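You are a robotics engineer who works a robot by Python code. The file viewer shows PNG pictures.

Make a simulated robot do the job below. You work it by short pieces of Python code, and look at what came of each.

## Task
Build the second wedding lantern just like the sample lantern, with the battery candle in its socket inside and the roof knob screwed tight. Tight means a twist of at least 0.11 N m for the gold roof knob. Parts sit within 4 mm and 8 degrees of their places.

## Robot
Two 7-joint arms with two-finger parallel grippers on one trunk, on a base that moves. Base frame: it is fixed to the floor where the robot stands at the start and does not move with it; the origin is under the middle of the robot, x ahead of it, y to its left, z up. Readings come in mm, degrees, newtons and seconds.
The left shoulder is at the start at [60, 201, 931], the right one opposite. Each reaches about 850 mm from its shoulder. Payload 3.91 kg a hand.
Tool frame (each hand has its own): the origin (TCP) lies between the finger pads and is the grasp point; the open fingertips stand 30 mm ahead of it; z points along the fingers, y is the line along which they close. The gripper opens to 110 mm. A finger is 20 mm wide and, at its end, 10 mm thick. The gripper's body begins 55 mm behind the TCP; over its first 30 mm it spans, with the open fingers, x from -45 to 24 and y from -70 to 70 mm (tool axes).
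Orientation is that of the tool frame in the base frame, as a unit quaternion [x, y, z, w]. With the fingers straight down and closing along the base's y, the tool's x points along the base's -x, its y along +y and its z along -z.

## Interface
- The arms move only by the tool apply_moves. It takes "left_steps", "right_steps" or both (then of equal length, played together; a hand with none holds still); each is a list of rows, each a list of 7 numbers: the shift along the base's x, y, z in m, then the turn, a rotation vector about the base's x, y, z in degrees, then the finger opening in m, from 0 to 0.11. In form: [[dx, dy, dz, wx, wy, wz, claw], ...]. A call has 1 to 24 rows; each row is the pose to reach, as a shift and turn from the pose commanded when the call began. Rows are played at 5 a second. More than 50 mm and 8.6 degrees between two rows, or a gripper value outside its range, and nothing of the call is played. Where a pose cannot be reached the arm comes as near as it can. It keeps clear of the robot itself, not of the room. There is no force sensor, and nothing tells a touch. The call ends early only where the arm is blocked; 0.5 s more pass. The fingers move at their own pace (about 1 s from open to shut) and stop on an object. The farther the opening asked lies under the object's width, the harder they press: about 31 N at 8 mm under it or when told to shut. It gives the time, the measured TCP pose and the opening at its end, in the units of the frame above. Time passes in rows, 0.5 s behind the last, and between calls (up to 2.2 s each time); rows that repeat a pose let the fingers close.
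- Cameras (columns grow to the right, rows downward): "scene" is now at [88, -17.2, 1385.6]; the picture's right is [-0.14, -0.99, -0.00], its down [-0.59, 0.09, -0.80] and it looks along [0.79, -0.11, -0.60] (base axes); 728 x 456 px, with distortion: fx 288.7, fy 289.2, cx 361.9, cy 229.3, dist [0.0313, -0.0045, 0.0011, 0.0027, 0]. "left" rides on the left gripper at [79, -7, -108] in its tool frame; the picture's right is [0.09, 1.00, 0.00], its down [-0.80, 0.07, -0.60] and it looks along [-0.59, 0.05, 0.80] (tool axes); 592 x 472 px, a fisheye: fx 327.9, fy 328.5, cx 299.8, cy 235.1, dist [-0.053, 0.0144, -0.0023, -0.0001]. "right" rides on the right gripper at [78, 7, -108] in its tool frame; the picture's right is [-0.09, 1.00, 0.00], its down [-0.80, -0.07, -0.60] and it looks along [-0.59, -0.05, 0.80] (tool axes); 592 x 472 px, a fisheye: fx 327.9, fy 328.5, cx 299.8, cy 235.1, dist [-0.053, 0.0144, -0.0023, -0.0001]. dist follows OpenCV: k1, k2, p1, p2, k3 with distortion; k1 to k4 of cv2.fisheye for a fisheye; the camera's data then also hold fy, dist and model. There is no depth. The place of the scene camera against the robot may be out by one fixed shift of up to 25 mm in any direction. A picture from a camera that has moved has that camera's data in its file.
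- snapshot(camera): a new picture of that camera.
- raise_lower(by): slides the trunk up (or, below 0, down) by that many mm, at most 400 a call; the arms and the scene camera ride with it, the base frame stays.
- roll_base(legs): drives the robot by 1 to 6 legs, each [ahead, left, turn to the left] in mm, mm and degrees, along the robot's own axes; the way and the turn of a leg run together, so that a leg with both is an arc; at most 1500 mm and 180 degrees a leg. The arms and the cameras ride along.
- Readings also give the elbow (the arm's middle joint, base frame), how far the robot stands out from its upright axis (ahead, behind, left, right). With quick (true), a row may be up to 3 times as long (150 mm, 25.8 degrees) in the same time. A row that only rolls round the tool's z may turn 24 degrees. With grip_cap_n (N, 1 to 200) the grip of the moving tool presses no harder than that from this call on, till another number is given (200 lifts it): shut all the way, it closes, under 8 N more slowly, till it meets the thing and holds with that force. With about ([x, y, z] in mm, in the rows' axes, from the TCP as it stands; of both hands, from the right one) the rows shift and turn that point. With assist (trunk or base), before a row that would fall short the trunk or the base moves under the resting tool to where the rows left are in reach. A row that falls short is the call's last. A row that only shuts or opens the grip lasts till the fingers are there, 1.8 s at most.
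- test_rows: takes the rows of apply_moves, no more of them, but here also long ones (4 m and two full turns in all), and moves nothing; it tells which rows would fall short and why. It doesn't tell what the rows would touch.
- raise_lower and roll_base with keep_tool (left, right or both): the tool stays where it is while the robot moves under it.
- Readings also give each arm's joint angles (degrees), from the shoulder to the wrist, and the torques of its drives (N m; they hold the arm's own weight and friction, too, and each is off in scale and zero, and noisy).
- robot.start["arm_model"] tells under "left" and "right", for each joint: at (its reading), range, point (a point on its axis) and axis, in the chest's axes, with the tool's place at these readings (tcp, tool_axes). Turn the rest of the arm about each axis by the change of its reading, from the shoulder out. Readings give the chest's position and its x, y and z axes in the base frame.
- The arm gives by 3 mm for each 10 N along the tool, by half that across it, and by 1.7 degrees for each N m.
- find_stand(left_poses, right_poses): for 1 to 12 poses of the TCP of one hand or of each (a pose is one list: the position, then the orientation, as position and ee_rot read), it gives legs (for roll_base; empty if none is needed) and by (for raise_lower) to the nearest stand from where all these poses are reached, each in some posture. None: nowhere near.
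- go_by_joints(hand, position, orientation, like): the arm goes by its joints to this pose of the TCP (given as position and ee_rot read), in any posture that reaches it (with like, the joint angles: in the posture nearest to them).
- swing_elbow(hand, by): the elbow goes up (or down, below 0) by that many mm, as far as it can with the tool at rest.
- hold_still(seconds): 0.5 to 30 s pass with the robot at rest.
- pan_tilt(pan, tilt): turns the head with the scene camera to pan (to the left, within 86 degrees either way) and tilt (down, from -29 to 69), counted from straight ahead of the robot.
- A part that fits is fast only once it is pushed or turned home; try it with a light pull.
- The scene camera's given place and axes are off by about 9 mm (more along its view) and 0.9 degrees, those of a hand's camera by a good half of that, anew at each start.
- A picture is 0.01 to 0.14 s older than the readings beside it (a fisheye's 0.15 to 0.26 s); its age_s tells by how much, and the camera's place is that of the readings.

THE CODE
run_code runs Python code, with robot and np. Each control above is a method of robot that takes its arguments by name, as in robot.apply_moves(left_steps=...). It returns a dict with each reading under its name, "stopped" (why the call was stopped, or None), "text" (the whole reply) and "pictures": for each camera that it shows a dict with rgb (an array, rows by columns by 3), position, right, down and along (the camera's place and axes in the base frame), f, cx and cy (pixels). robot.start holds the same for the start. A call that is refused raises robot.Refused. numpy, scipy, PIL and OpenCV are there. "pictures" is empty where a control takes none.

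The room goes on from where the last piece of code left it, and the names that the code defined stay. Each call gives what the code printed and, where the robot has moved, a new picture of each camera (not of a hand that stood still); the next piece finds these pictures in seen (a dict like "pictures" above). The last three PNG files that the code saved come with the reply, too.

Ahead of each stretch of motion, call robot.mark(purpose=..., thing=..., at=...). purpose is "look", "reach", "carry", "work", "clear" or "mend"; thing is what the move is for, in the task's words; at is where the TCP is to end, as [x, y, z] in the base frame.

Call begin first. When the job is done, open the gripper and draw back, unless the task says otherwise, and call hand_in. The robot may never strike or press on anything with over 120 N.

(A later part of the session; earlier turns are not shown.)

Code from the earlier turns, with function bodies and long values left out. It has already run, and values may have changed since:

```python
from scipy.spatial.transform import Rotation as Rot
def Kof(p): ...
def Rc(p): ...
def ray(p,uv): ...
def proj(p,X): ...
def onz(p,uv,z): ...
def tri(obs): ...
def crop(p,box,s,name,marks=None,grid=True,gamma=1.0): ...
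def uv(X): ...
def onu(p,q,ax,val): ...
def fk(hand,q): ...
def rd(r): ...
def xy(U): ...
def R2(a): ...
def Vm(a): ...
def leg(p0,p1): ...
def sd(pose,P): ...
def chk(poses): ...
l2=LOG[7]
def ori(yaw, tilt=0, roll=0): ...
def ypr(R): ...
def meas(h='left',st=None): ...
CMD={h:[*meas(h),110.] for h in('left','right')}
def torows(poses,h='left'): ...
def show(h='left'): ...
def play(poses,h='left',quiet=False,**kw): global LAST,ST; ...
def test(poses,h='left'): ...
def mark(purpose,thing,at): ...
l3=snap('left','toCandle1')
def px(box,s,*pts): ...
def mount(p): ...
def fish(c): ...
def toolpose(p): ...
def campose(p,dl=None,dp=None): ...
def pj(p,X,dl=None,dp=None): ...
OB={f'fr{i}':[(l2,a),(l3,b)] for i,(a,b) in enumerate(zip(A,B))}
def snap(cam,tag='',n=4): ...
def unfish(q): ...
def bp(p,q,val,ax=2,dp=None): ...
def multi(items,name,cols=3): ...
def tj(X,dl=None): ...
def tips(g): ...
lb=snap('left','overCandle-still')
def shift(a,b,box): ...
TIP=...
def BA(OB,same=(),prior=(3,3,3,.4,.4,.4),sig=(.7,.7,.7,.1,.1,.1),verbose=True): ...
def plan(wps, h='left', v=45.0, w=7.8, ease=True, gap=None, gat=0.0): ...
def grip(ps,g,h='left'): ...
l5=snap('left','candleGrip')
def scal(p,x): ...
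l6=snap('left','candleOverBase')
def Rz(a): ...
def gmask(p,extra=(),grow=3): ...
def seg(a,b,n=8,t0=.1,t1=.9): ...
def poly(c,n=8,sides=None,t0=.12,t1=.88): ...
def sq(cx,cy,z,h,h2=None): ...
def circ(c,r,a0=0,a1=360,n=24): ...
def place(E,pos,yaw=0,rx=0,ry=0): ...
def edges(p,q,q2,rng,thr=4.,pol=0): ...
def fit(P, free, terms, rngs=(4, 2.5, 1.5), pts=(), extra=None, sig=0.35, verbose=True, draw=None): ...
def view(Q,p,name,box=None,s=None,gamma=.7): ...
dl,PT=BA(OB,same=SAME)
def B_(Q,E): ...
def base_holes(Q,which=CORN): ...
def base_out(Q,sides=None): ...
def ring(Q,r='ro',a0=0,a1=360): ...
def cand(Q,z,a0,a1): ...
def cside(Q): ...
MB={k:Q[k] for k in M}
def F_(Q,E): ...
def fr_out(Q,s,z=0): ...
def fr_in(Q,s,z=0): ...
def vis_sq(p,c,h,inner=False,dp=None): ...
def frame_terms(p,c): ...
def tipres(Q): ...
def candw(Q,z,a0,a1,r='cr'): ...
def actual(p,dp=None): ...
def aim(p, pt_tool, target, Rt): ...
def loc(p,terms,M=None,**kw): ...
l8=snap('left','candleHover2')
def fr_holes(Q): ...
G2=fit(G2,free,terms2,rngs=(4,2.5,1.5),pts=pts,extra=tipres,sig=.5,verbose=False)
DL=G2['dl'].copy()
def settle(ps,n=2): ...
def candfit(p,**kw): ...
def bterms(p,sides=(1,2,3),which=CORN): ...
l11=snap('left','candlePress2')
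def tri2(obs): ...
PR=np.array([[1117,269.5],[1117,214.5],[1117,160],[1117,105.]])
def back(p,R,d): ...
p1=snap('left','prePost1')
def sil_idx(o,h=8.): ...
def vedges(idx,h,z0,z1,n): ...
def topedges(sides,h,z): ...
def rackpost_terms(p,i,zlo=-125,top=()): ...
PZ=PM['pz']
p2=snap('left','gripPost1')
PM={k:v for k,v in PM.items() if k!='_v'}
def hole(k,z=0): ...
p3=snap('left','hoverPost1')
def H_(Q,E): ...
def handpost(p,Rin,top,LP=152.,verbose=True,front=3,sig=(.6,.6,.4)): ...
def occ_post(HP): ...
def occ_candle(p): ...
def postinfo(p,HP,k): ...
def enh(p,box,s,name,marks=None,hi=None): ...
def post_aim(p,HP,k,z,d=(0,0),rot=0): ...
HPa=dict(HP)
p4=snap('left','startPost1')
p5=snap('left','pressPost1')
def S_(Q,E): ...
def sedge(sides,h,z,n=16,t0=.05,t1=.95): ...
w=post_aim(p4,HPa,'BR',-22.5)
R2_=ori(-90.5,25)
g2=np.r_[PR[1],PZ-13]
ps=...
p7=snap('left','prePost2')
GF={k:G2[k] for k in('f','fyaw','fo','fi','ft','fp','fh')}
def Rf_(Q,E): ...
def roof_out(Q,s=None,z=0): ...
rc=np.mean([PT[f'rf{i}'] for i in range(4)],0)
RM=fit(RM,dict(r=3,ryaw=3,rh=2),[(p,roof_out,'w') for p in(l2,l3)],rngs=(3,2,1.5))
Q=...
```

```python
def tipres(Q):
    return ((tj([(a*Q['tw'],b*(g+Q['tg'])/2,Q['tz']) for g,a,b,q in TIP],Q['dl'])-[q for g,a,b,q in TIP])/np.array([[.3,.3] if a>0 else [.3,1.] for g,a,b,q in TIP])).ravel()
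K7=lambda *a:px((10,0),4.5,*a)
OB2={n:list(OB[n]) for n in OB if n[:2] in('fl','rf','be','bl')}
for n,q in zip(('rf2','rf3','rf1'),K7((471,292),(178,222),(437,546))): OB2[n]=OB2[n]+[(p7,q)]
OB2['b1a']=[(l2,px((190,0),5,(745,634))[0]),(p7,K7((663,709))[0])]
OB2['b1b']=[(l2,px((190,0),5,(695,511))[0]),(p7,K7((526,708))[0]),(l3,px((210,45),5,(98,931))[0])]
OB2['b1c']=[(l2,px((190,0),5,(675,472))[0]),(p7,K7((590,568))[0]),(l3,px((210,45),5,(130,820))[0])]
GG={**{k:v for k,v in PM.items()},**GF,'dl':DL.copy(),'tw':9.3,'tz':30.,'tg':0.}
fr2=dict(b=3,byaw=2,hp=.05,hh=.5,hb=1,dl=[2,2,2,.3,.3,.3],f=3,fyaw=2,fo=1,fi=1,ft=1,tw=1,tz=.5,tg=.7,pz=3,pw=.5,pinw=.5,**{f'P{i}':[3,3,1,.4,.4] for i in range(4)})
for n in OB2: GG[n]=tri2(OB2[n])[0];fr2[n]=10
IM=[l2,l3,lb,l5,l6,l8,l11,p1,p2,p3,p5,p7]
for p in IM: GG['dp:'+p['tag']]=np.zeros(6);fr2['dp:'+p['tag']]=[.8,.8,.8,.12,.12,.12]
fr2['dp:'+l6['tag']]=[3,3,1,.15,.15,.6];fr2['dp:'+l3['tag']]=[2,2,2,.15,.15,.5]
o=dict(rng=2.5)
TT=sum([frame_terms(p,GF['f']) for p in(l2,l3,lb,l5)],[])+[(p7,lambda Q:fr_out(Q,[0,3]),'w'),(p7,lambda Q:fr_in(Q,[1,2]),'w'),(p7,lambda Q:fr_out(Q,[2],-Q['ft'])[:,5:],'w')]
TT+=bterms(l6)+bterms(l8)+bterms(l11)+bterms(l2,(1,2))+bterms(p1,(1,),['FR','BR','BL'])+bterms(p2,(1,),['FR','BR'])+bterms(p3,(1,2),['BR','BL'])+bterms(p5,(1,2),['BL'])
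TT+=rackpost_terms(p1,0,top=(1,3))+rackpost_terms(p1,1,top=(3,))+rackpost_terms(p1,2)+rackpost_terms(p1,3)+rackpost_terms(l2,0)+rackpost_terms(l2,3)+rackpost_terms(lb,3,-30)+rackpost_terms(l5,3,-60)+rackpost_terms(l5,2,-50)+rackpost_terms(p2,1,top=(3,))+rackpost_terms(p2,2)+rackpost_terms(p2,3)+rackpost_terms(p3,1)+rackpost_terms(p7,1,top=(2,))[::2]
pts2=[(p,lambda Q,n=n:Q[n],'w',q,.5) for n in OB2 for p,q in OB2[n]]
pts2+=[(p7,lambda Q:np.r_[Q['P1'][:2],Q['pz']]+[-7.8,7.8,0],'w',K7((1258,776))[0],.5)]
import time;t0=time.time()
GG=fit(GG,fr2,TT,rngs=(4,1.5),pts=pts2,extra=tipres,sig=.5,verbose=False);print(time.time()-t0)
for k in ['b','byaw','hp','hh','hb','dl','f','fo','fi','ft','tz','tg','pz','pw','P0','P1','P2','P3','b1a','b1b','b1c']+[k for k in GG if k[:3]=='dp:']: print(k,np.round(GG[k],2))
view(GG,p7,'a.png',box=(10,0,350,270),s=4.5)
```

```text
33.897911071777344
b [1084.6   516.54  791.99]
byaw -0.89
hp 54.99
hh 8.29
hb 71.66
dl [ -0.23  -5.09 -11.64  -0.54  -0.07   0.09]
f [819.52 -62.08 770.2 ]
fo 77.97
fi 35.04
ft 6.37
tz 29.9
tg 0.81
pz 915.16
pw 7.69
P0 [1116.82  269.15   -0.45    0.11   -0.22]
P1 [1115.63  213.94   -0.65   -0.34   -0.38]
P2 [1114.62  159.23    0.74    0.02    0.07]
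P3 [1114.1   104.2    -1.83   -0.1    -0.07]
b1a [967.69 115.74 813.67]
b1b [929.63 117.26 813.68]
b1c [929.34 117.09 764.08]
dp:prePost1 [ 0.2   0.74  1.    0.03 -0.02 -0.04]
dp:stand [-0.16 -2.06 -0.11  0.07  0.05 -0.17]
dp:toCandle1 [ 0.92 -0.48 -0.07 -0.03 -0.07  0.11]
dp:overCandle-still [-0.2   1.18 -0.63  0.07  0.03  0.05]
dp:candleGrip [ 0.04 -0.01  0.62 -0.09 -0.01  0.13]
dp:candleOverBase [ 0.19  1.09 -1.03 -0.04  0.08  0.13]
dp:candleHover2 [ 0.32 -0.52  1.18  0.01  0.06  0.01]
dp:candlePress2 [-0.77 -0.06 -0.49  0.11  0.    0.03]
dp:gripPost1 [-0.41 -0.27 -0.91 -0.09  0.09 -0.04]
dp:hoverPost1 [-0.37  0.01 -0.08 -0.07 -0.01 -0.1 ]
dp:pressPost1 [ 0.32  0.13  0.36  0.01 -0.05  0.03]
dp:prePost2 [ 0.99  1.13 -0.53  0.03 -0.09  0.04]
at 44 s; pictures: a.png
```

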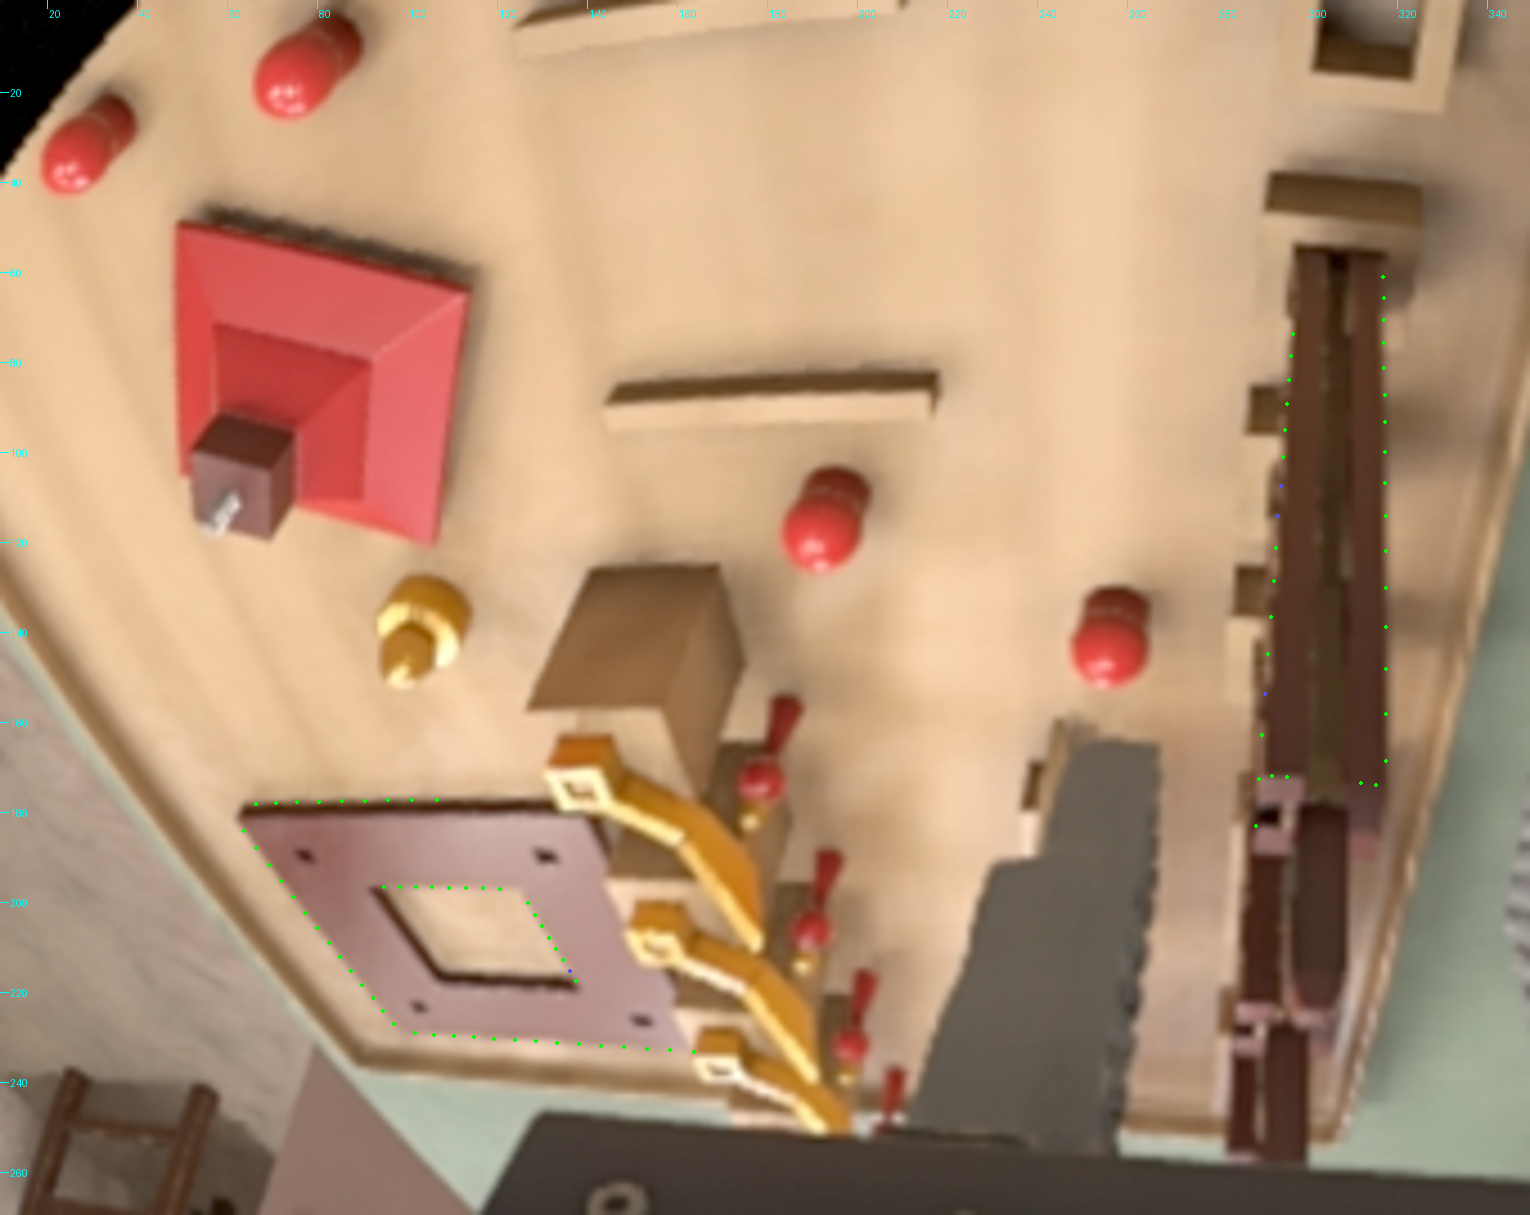

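```python
DL=GG['dl'].copy()
for p in IM: p['dp']=GG['dp:'+p['tag']];p.pop('msk',None)
for k in MB: MB[k]=GG[k]
for k in PM: PM[k]=GG[k]
PM.pop('dp:prePost1',None)
for k in GF: GF[k]=GG[k]
for n in OB2: PT[n]=GG[n]
for i in range(4): PR[i]=PM[f'P{i}'][:2]
PZ=PM['pz'];ZT=763.7
t,R=actual(p2);top=R.inv().apply(np.r_[PR[0],PZ]-t);print(top);top[1]=0
HP1=handpost(p3,R.inv()*Rz(-.4),top);postinfo(p3,HP1,'BR');postinfo(p5,HP1,'BR')
w=aim(p7,np.zeros(3),np.r_[PR[1],PZ-13],ori(-90.6,25))
mark('reach','corner post',w[0])
play(settle(grip(plan([w],v=20),0),1),grip_cap_n=35)
p8=snap('left','gripPost2')
Q=loc(p8,[(p8,lambda Q:fr_out(Q,[0,3]),'w'),(p8,lambda Q:fr_in(Q,[1,2]),'w',dict(rng=2))],M={**PM,**GF},pts=[(p8,lambda Q:np.r_[PR[1],PZ]+[0,8,-135],'w',pj(p8,np.r_[PR[1],PZ]+[0,8,-135]),5)])
t,R=actual(p8);top=R.inv().apply(np.r_[PR[1],PZ]-t);print('top in tool',top);top[1]=0;Rin2=R.inv()*Rz(-.6+0)*Rz(-90)
```

```text
[ -4.08   1.39 -14.17]
   ht [ -4.04  -0.01 -14.33] +- [0.28 0.11 0.35]
   hr [ 0.21 -0.23  0.05] +- [0.06 0.11 0.49]
   pw 7.92 +- 0.04
   n [32, 11, 2, 6] med|r| px 0.179
post bottom - hole [ 1.26 -0.09 12.19] top - hole [ -0.11  -0.72 164.18] post zyx [-0.97 -0.51  0.24]
post bottom - hole [  0.5    0.18 -21.6 ] top - hole [  0.76  -0.9  130.4 ] post zyx [-0.79  0.11  0.4 ]
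t=46.3 tcp [1114.63  213.35  901.7 ] ypr [-90.4   25.01  -0.12] gap 15.8 | meas-cmd [-1.94  1.74  0.01] [0.15 0.1  0.28]
   q [41.9, 60.2, 24.4, 44.5, -14.2, 68.0, -88.3] tq [-5.17, -20.05, 3.95, -3.61, 0.47, -0.03, 0.06] elbow [ 825.88  358.58 1194.7 ] chest z 1101.3 stopped None
   dp:gripPost2 [ 1.61  0.43 -0.55 -0.04  0.03  0.09] +- [0.93 1.07 0.97 0.1  0.11 0.12]
   n [21, 16] med|r| px 0.08
   actual [1116.71  214.24  901.31] [-90.38  24.82  -0.15] -cmd [ 0.14  2.64 -0.38]
top in tool [ -6.09  -1.12 -12.43]
at 46 s; pictures: scene, left
```

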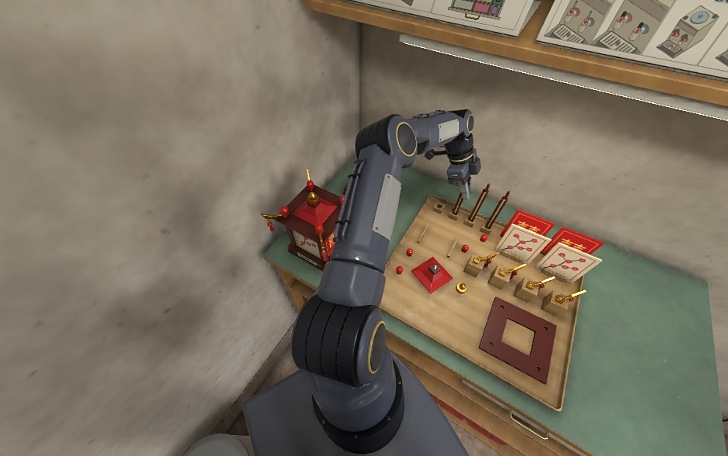

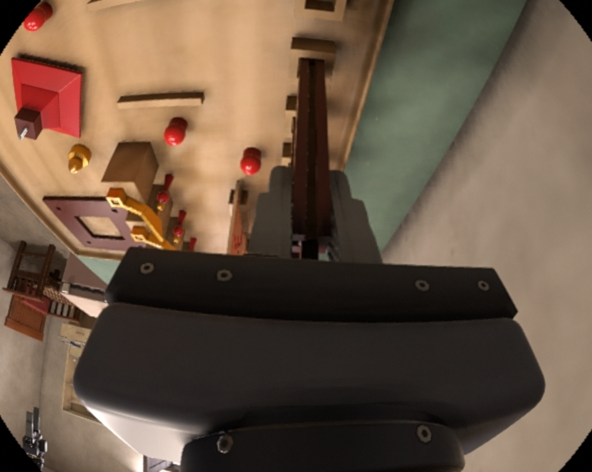

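```python
HP=dict(Rin=Rin2,ht=top,hr=np.zeros(3))
def post_aim(p,HP,k,z,d=(0,0),rot=0,eR=True):
    Rp=HP['Rin']*Rot.from_rotvec(np.radians(HP['hr']))
    return aim(p,H_(HP,np.array([0,0,-152.])),hole(k,z)+[d[0],d[1],0],Rz(MB['byaw']+rot)*Rp.inv())
w=post_aim(p8,HP,'BL',10);w=(w[0]+[2.5,1.5,-1],w[1]);print(w[0],ypr(w[1]))
c0=CMD['left']
ps=plan([(c0[0]+[0,0,30],c0[1]),((1100,300,975),ori(-68,25)),((1075,420,1005),ori(-30,25)),((1108,520,1010),ori(-6,25)),(w[0]+[-3,-4,45],w[1]),w],v=40);test(ps)
mark('carry','corner post',w[0]-[0,0,30])
play(settle(ps))
p9=snap('left','hoverPost2')
HP=handpost(p9,Rin2,top)
p9['occ']=[occ_post(HP),occ_candle(p9),pj(p9,np.r_[sq(*hole('BR'),9),sq(*hole('BR',160),9)])]
Q=loc(p9,[(p9,lambda Q:base_holes(Q,['BL']),'w'),(p9,lambda Q:base_out(Q,[1,2]),'w')],M=PM)
postinfo(p9,HP,'BL')
Q['_v']+=HP['_v'];view(Q,p9,'a.png',box=(150,0,370,260),s=4.5)
```

```text
[1142.5   569.51  939.53] [-0.97 24.96 -0.5 ]
15 rows: every row is in reach
t=50.0 tcp [1141.28  570.95  939.6 ] ypr [-0.82 25.06 -0.68] gap 15.8 | meas-cmd [-1.23  1.44  0.07] [-0.18 -0.1   0.16]
   q [61.0, 54.3, 6.4, 33.6, -2.2, 53.6, -31.9] tq [-3.54, -22.15, 1.7, -5.57, 0.22, -0.46, 0.02] elbow [ 781.11  445.25 1206.7 ] chest z 1102.0 stopped None
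   ht [ -5.6    0.04 -12.41] +- [0.26 0.11 0.35]
   hr [-0.15 -0.31  0.13] +- [0.07 0.11 0.47]
   pw 7.9 +- 0.04
   n [32, 11, 4, 6] med|r| px 0.206
   dp:hoverPost2 [ 0.27  0.91  0.37 -0.02 -0.01  0.05] +- [0.63 0.39 1.04 0.14 0.15 0.12]
   n [7, 16] med|r| px 0.126
   actual [1141.43  571.52  939.38] [-0.78 25.   -0.65] -cmd [-1.07  2.01 -0.16]
post bottom - hole [ 2.07 -0.67  9.01] top - hole [  0.81   1.04 161.  ] post zyx [-0.87 -0.48 -0.64]
at 50 s; pictures: scene, left, a.png
```

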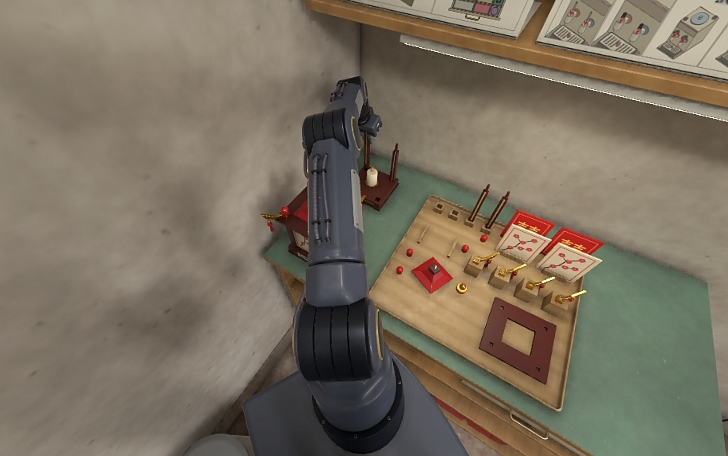

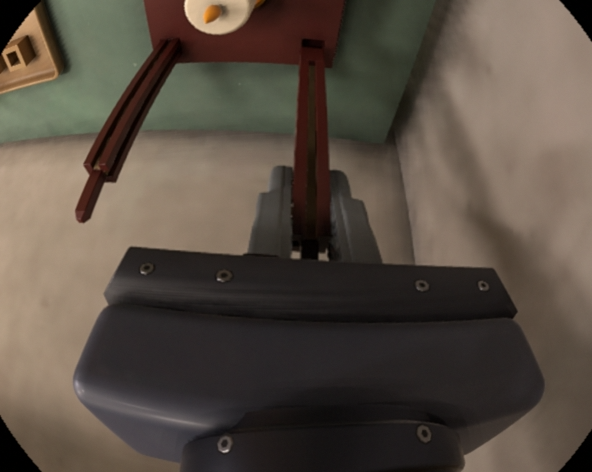

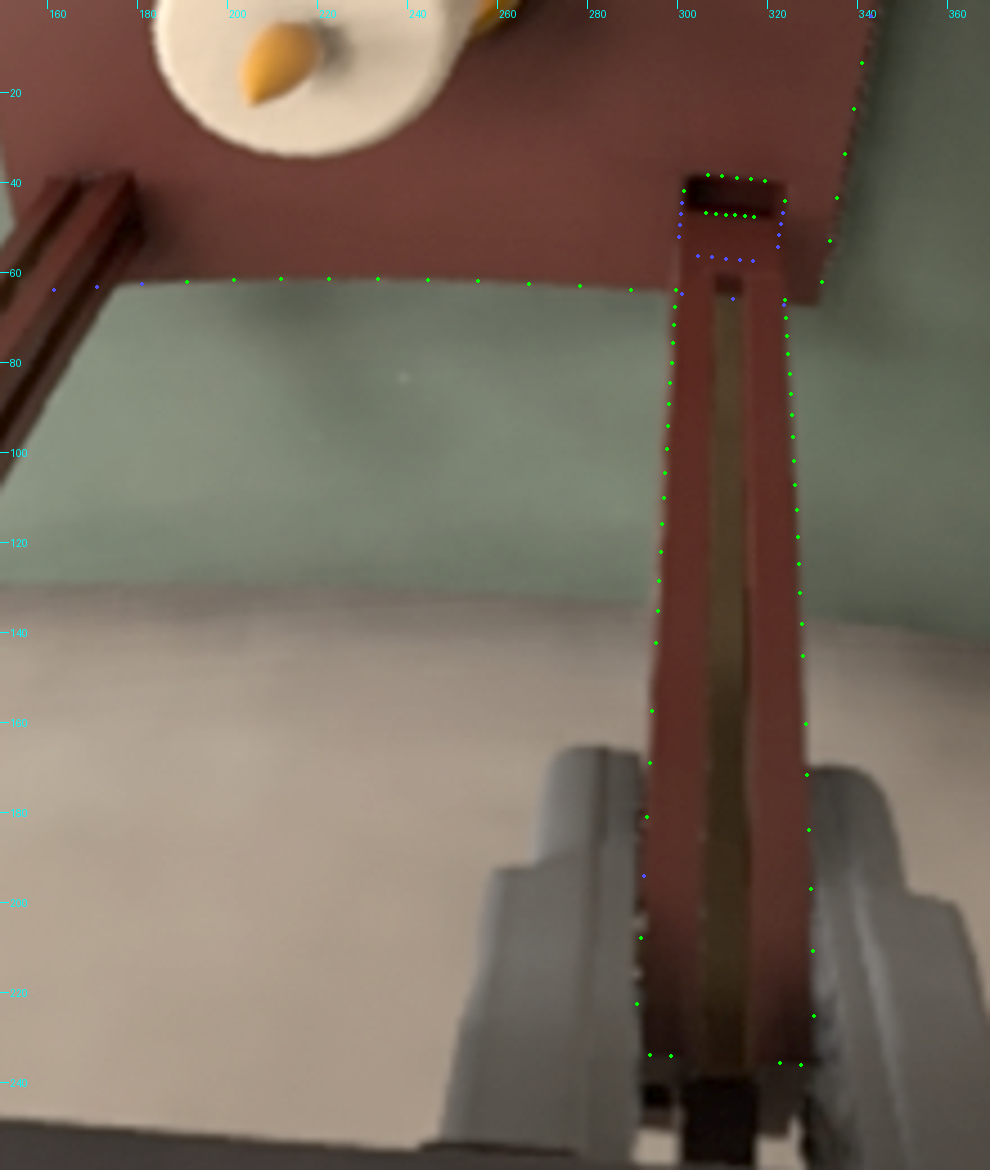

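```python
def bterm2(p,holes,sides): 
    return [(p,lambda Q:base_holes(Q,holes),'w'),(p,lambda Q:B_(Q,poly(sq(0,0,0,Q['hb']),40,list(sides),.03,.97)),'w')] if holes else [(p,lambda Q:B_(Q,poly(sq(0,0,0,Q['hb']),40,list(sides),.03,.97)),'w')]
def locq(p,terms,M=None,sg=(.9,.9,.9,.12,.12,.12),**kw):
    k='dp:'+p['tag'];t0,R0_=toolpose(p);tm,Rm=meas(p['cam'],p['rd'])
    d0=np.r_[(tm-t0)/2,np.degrees((Rm*R0_.inv()).as_rotvec())/2]
    Q=fit({**(M or PM),k:d0},{k:list(sg)},terms,verbose=False,**kw);p['dp']=Q[k]
    t,R=actual(p);print('   dp',Q[k],'n',[int(v[2][2].sum()) for v in Q['_v']],'actual',t,ypr(R),'-cmd',t-p['cmd'][0]);return Q
def occ_stand(p,ks): return [pj(p,np.concatenate([sq(*hole(k,z),9) for z in(0,50,100,131)]+[sq(*hole(k,162),4)])) for k in ks]
p9['occ']=[occ_post(HP),occ_candle(p9)]+occ_stand(p9,['BR']);p9.pop('msk')
Q=locq(p9,bterm2(p9,['BL'],(0,1,2)));postinfo(p9,HP,'BL')
mark('work','corner post',post_aim(p9,HP,'BL',-21)[0])
play(settle([(*post_aim(p9,HP,'BL',z,(.5,.15)),0.) for z in (5,2,0,-2,-4.5)]))
p10=snap('left','startPost2');p10['occ']=[occ_post(HP),occ_candle(p10)]+occ_stand(p10,['BR'])
Q=locq(p10,bterm2(p10,[],(0,1,2)));postinfo(p10,HP,'BL');enh(p10,(288,30,334,76),16,'a.png',hi=120)
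```

```text
dp [-0.15  0.8   1.04 -0.01 -0.01 -0.  ] n [7, 52] actual [1141.01  571.4   940.05] [-0.84 25.   -0.64] -cmd [-1.49  1.89  0.52]
post bottom - hole [ 1.66 -0.77  9.69] top - hole [  0.39   0.92 161.67] post zyx [-0.93 -0.49 -0.63]
t=51.7 tcp [1140.51  570.47  925.6 ] ypr [-0.87 24.76  0.11] gap 15.8 | meas-cmd [-1.99  1.58  0.24] [-0.03 -0.29  0.06]
   q [60.6, 55.5, 5.7, 33.8, -2.8, 52.3, -31.6] tq [-4.33, -20.99, 1.73, -5.3, 0.35, -0.31, 0.07] elbow [ 786.09  443.64 1200.7 ] chest z 1102.0 stopped None
   dp [-0.05 -0.87 -1.47  0.01 -0.23  0.07] n [55] actual [1140.92  569.58  925.23] [-0.8  24.63  0.17] -cmd [-1.57  0.69 -0.13]
post bottom - hole [ 0.69 -0.62 -5.15] top - hole [  0.39  -1.1  146.85] post zyx [-0.9  -0.11  0.18]
at 52 s; pictures: scene, left, a.png
```

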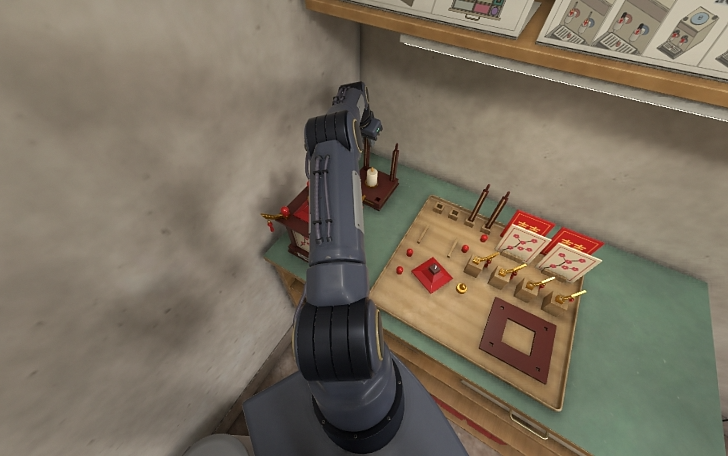

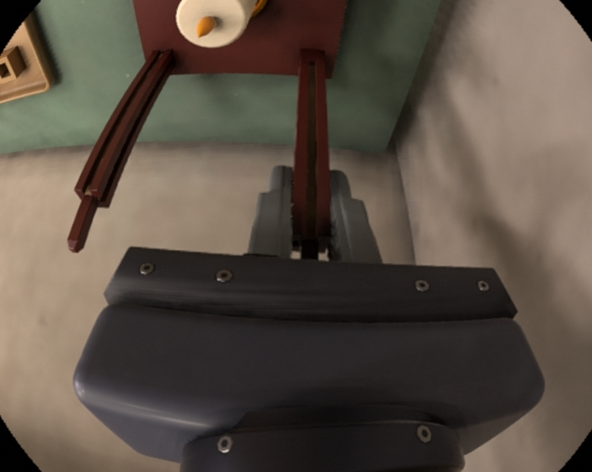

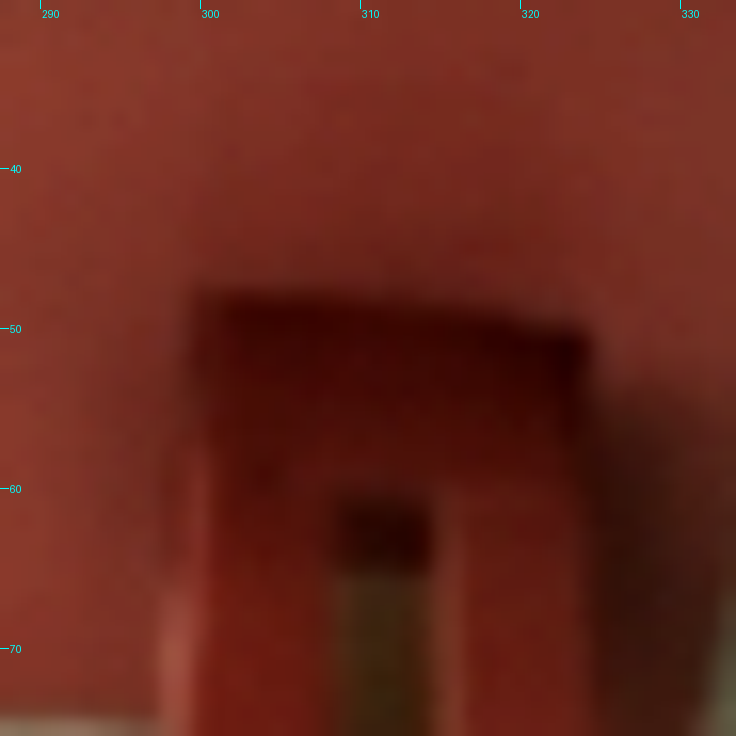

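```python
play(settle([(*post_aim(p9,HP,'BL',z,(.5,.4)),0.) for z in (-8,-13,-18,-22,-27)]))
p11=snap('left','pressPost2');p11['occ']=[occ_post(HP),occ_candle(p11)]+occ_stand(p11,['BR'])
Q=locq(p11,bterm2(p11,[],(0,1,2)));postinfo(p11,HP,'BL');enh(p11,(288,36,334,82),14,'a.png',hi=120)
```

```text
t=53.2 tcp [1139.91  569.41  908.9 ] ypr [-0.74 24.74  0.2 ] gap 15.8 | meas-cmd [-2.59  0.27  6.04] [ 0.06 -0.27  0.19]
   q [60.9, 57.1, 5.8, 33.8, -2.6, 50.5, -32.0] tq [-3.07, -16.49, 1.09, -2.5, 0.13, 0.12, 0.08] elbow [ 783.9   443.81 1190.7 ] chest z 1101.7 stopped None
   dp [-1.23 -0.6  -1.26  0.06 -0.12  0.14] n [60] actual [1140.88  569.61  908.69] [-0.62 24.74  0.24] -cmd [-1.62  0.47  5.83]
post bottom - hole [  0.92  -0.44 -21.68] top - hole [  0.32  -1.08 130.32] post zyx [-0.72 -0.22  0.25]
at 53 s; pictures: scene, left, a.png
```

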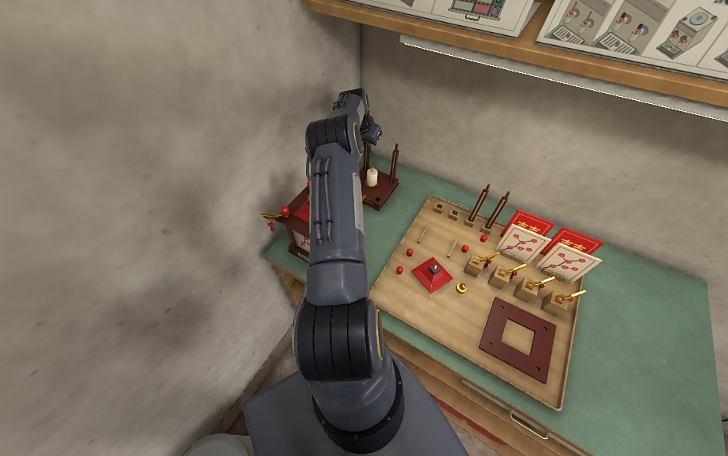

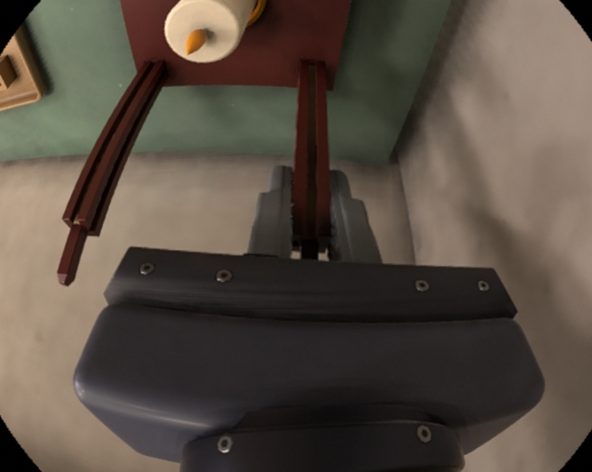

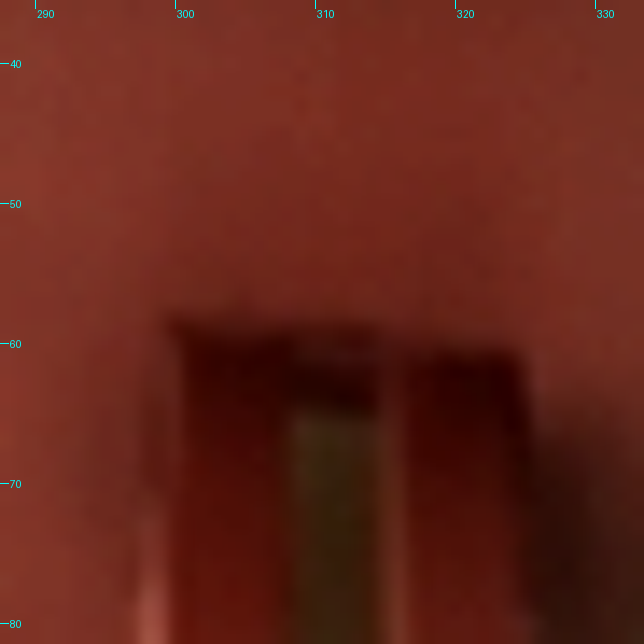

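```python
w=post_aim(p9,HP,'BL',-22.5,(.5,.4))
mark('clear','corner post',back(w[0],w[1],75))
play([(*w,0.),(*w,40.)],quiet=True)
R3=ori(-90.5,15);g3=np.r_[PR[2],PZ-13]
ps=plan([(back(w[0],w[1],78),ori(-3,25)),((1082,460,995),ori(-32,21)),((1098,290,990),ori(-72,17)),((1114,200,983),ori(-88,15)),(back(g3,R3,60)+[1,-2,0],R3)]);test(ps)
mark('reach','corner post',g3)
play(settle(ps))
p12=snap('left','prePost3')
def near_top(i,c): return lambda Q:np.r_[Q[f'P{i}'][:2],Q['pz']]+c
Q=locq(p12,[(p12,lambda Q:fr_out(Q,[0,3]),'w'),(p12,lambda Q:fr_in(Q,[1,2]),'w',dict(rng=2.5))]+rackpost_terms(p12,2,top=(2,))[::2],M={**PM,**GF})
view(Q,p12,'a.png',box=(10,0,350,270),s=4.5)
```

```text
14 rows: every row is in reach
t=57.7 tcp [1114.95  172.5   961.5 ] ypr [-90.18  15.    -0.34] gap 39.7 | meas-cmd [-0.81 -0.26  1.39] [0.01 0.34 0.32]
   q [31.7, 55.8, 20.5, 43.2, -21.5, 73.8, -77.0] tq [-5.47, -19.97, 3.67, -4.5, 0.35, -0.11, 0.09] elbow [ 823.18  314.31 1227.7 ] chest z 1100.9 stopped None
   dp [-0.47 -1.18 -0.52  0.1   0.05 -0.01] n [22, 15, 29, 4] actual [1114.61  173.72  960.33] [-90.15  14.83  -0.38] -cmd [-1.15  0.96  0.22]
at 58 s; pictures: scene, left, a.png
```

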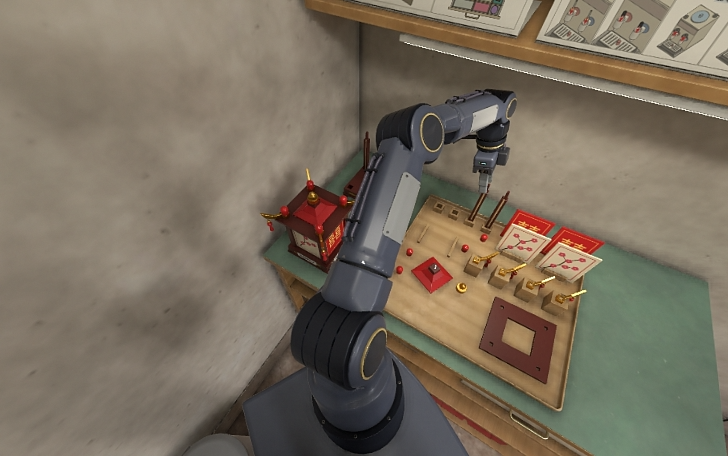

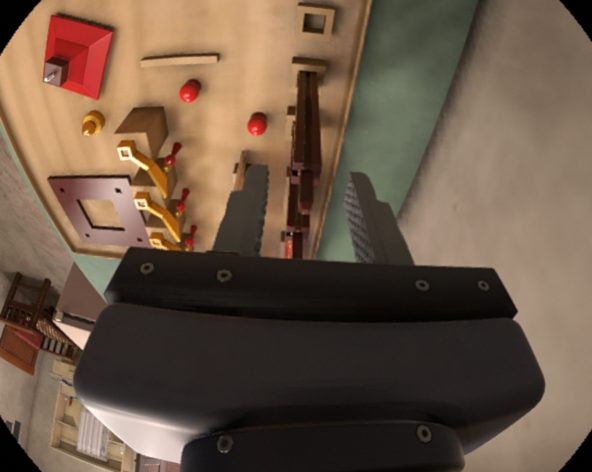

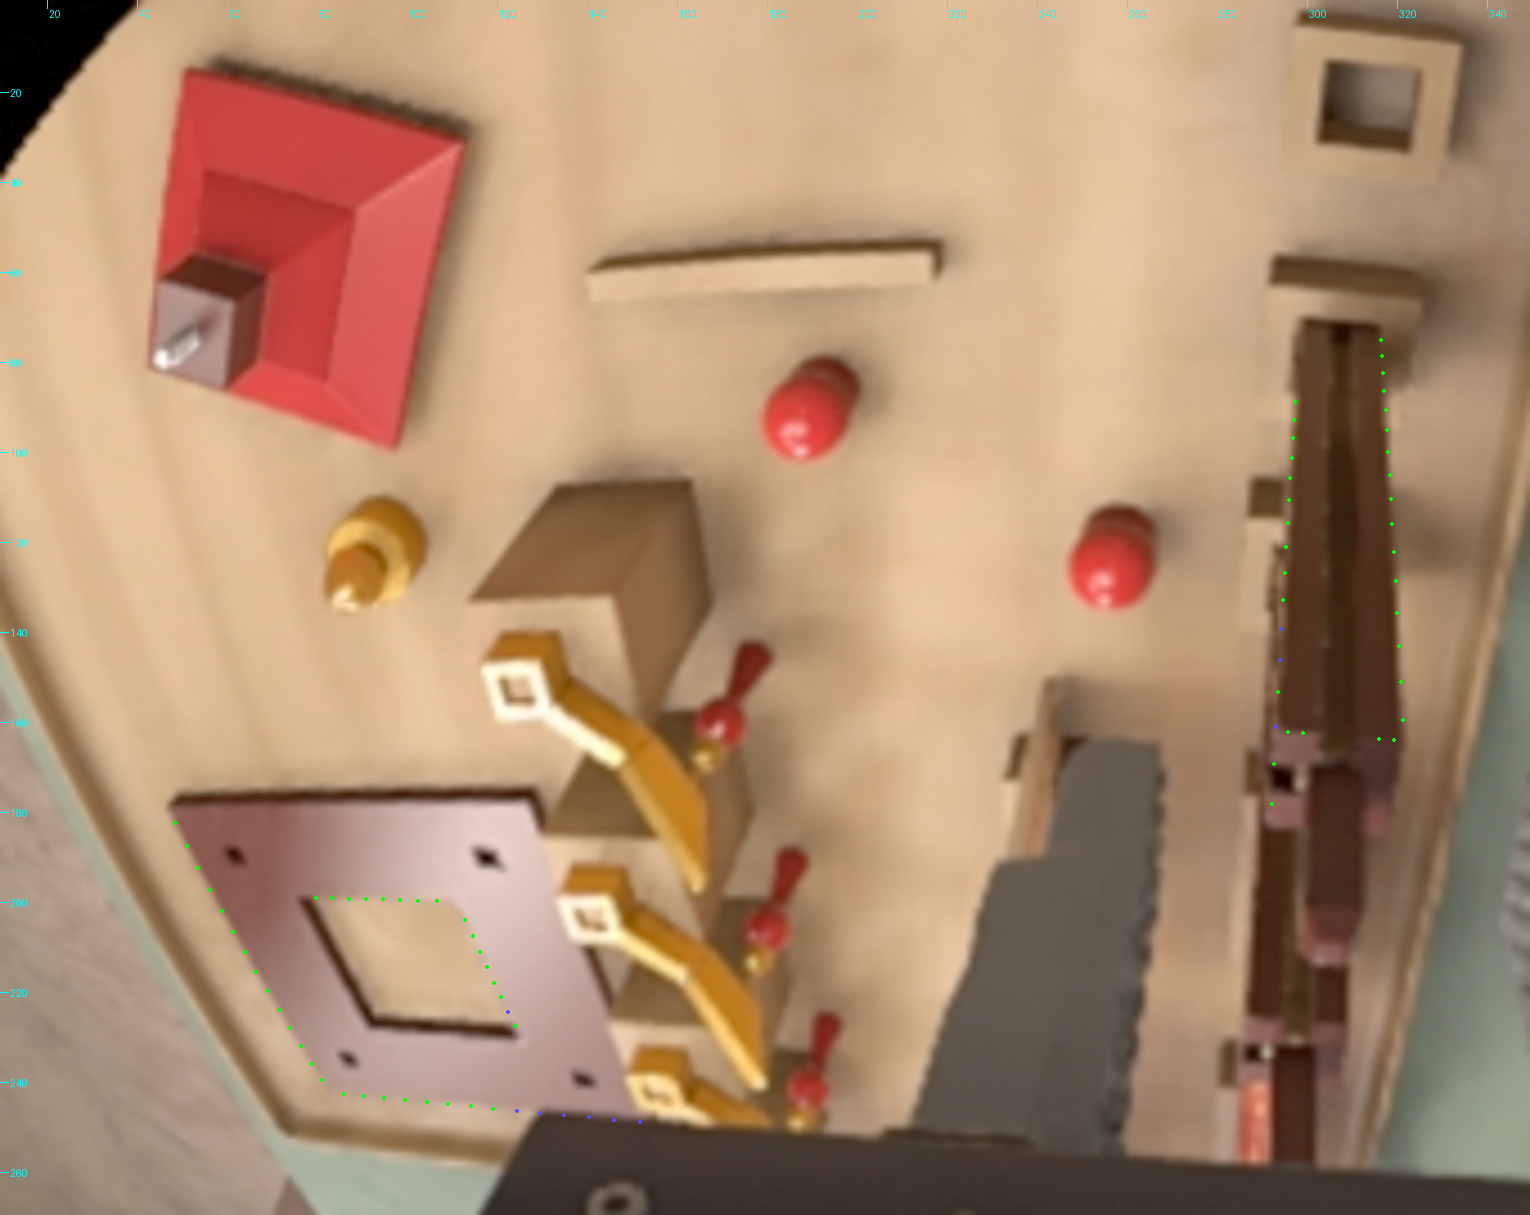

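```python
w=aim(p12,np.zeros(3),np.r_[PR[2],PZ-13],ori(-90.5,15))
play(grip(plan([w],v=20),0),grip_cap_n=35)
Rg=ori(-90.5,15);top=Rg.inv().apply([0,0,13.5]);Rin3=Rg.inv()*Rz(-90.5)
HP=dict(Rin=Rin3,ht=top,hr=np.zeros(3))
w=post_aim(p12,HP,'FL',10,rot=90);w=(w[0]+[-.5,-.5,0],Rz(MB['byaw']+90)*Rin3.inv());print(w[0],ypr(w[1]))
c0=CMD['left']
ps=plan([(c0[0]+[0,0,32],c0[1]),((1075,260,960),ori(-52,15)),((1030,390,968),ori(5,15)),((1022,505,962),ori(60,15)),(w[0]+[-1,-8,12],ori(86,15)),w],v=40,w=8.3);test(ps)
mark('carry','corner post',w[0]-[0,0,30])
play(settle(ps))
p13=snap('left','hoverPost3')
HP=handpost(p13,Rin3,top,sig=(.9,.6,.7))
p13['occ']=[occ_post(HP),occ_candle(p13)]+occ_stand(p13,['BR','BL'])
Q=locq(p13,bterm2(p13,['FL','FR'],(1,2,3)))
postinfo(p13,HP,'FL')
Q['_v']+=HP['_v'];view(Q,p13,'a.png',box=(120,0,370,260),s=4.5)
```

```text
t=59.4 tcp [1112.89  158.23  903.4 ] ypr [-90.53  14.98   0.13] gap 15.7 | meas-cmd [-2.87 -0.04  1.46] [0.18 0.25 0.32]
   q [31.9, 60.8, 19.7, 44.8, -22.2, 67.1, -77.3] tq [-5.81, -19.78, 3.74, -4.71, 0.24, -0.06, 0.01] elbow [ 834.89  306.93 1204.1 ] chest z 1100.9 stopped None
[1031.11  570.93  940.28] [89.11 15.    0.  ]
24 rows: every row is in reach
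t=65.2 tcp [1029.42  571.55  940.9 ] ypr [89.01 14.9  -0.17] gap 15.7 | meas-cmd [-1.69  0.62  0.62] [-0.1  -0.17 -0.1 ]
   q [41.1, 45.3, -30.0, 55.9, -2.6, 57.6, 63.9] tq [-3.2, -18.41, -0.78, -5.58, -0.21, -0.13, 0.01] elbow [ 787.05  367.98 1271.4 ] chest z 1100.8 stopped None
   ht [ -3.07  -0.2  -13.68] +- [0.41 0.11 0.56]
   hr [-0.06 -0.34  0.02] +- [0.07 0.14 0.46]
   pw 8.09 +- 0.05
   n [30, 11, 4, 6] med|r| px 0.206
   dp [ 2.16  1.17 -2.61  0.05 -0.09  0.04] n [0, 66] actual [1032.67  570.44  938.38] [88.97 14.95 -0.15] -cmd [ 1.56 -0.49 -1.89]
post bottom - hole [ 2.94 -1.76  8.41] top - hole [  2.36  -2.51 160.4 ] post zyx [88.99 -0.29 -0.21]
at 65 s; pictures: scene, left, a.png
```

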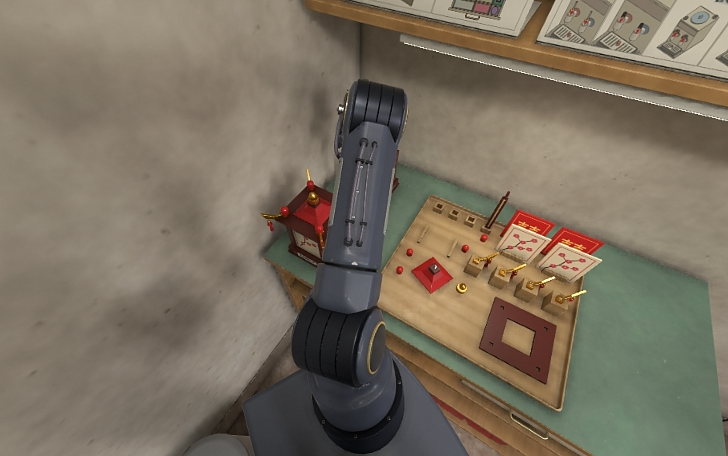

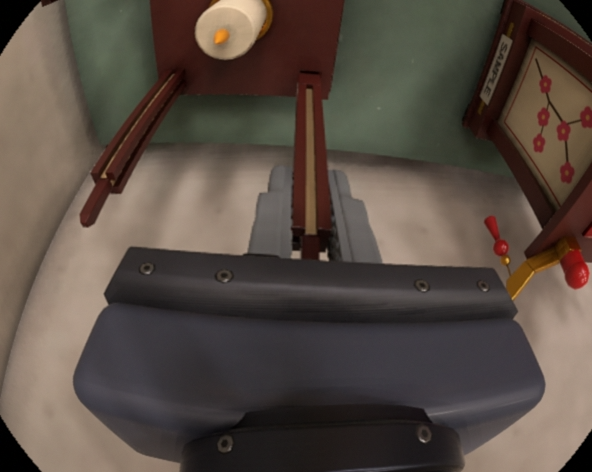

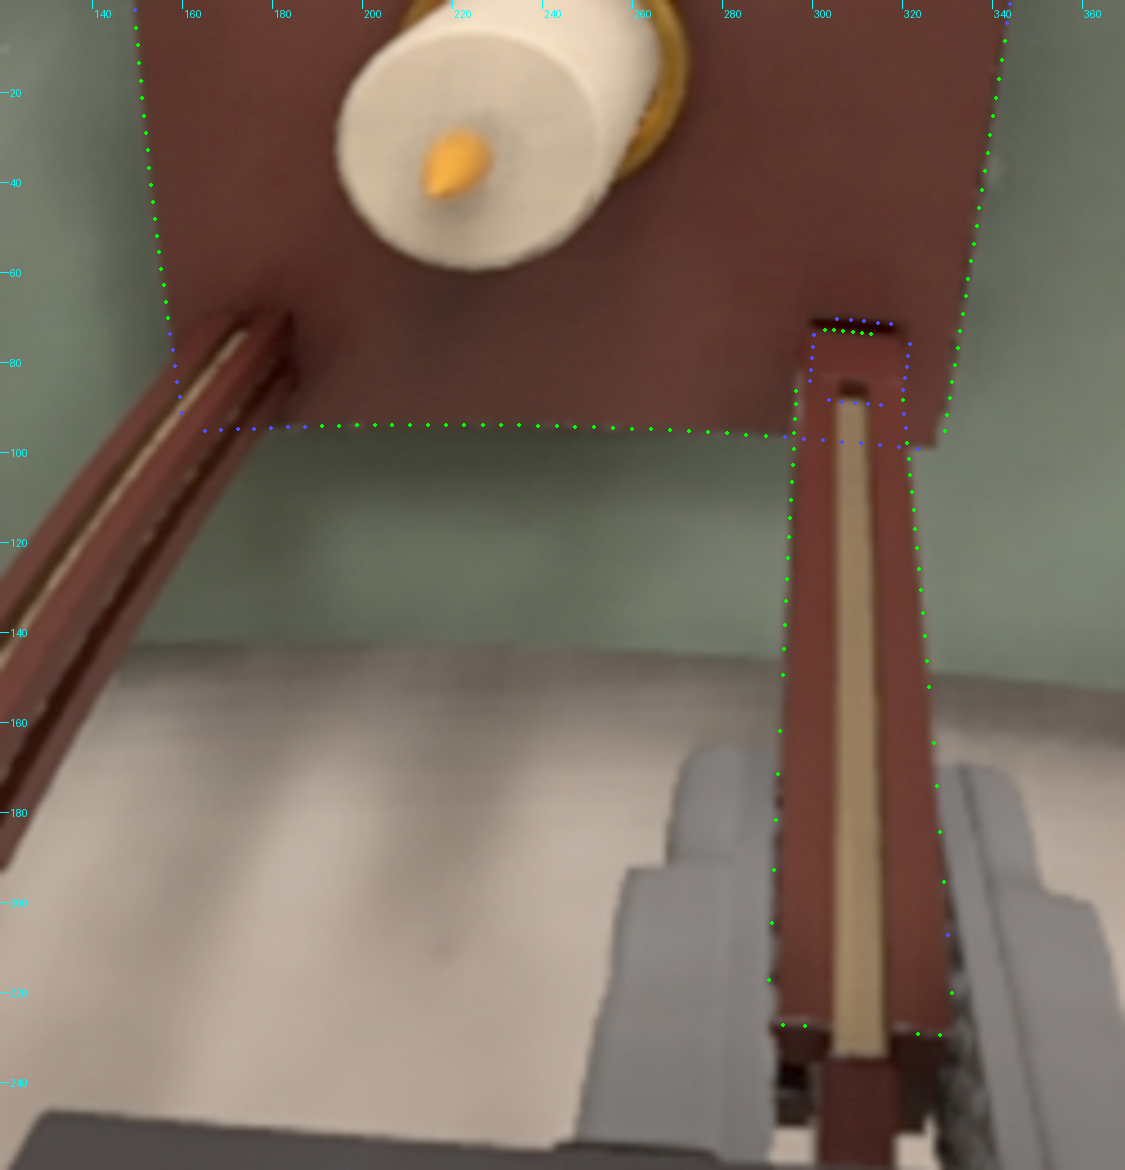

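```python
enh(p13,(284,50,350,112),16,'a.png',marks=np.r_[tj(H_(HP,np.r_[sq(0,0,-152,8)[[0,3]],sq(0,0,-132,8)[[0,3]]])),pj(p13,B_(MB,sq(-55,55,0,8.29)),None,p13['dp']),pj(p13,B_(MB,sq(0,0,0,71.66)),None,p13['dp'])],hi=140)
def plinth(Q,sides,z='zp'): return B_(Q,poly(sq(0,0,Q[z],Q['hq']),16,list(sides),.2,.8))
print(bp(l11,(207,25),770,dp=l11['dp']),bp(p3,(283.5,68),770,dp=p3['dp']),bp(p1,(456.5,124),770,dp=p1['dp']))
X,e=tri2([(l11,(207,25)),(p3,(283.5,68)),(l2,px((400,0),6,(778,918))[0])]);print(X,e,X-MB['b'])
multi([(l11,(180,10,250,80),7),(p3,(270,30,340,100),7),(p1,(445,70,515,150),7)],'b.png')
```

```text
[1157.77  440.9   770.  ] [1158.48  439.72  770.  ] [1156.22  437.64  770.  ]
[1157.66  440.39  770.19] [array([ 0.2, -0.8]), array([ 0.8, -0.7]), array([0.1, 0.4])] [ 73.07 -76.15 -21.81]
at 65 s; pictures: a.png, b.png
```

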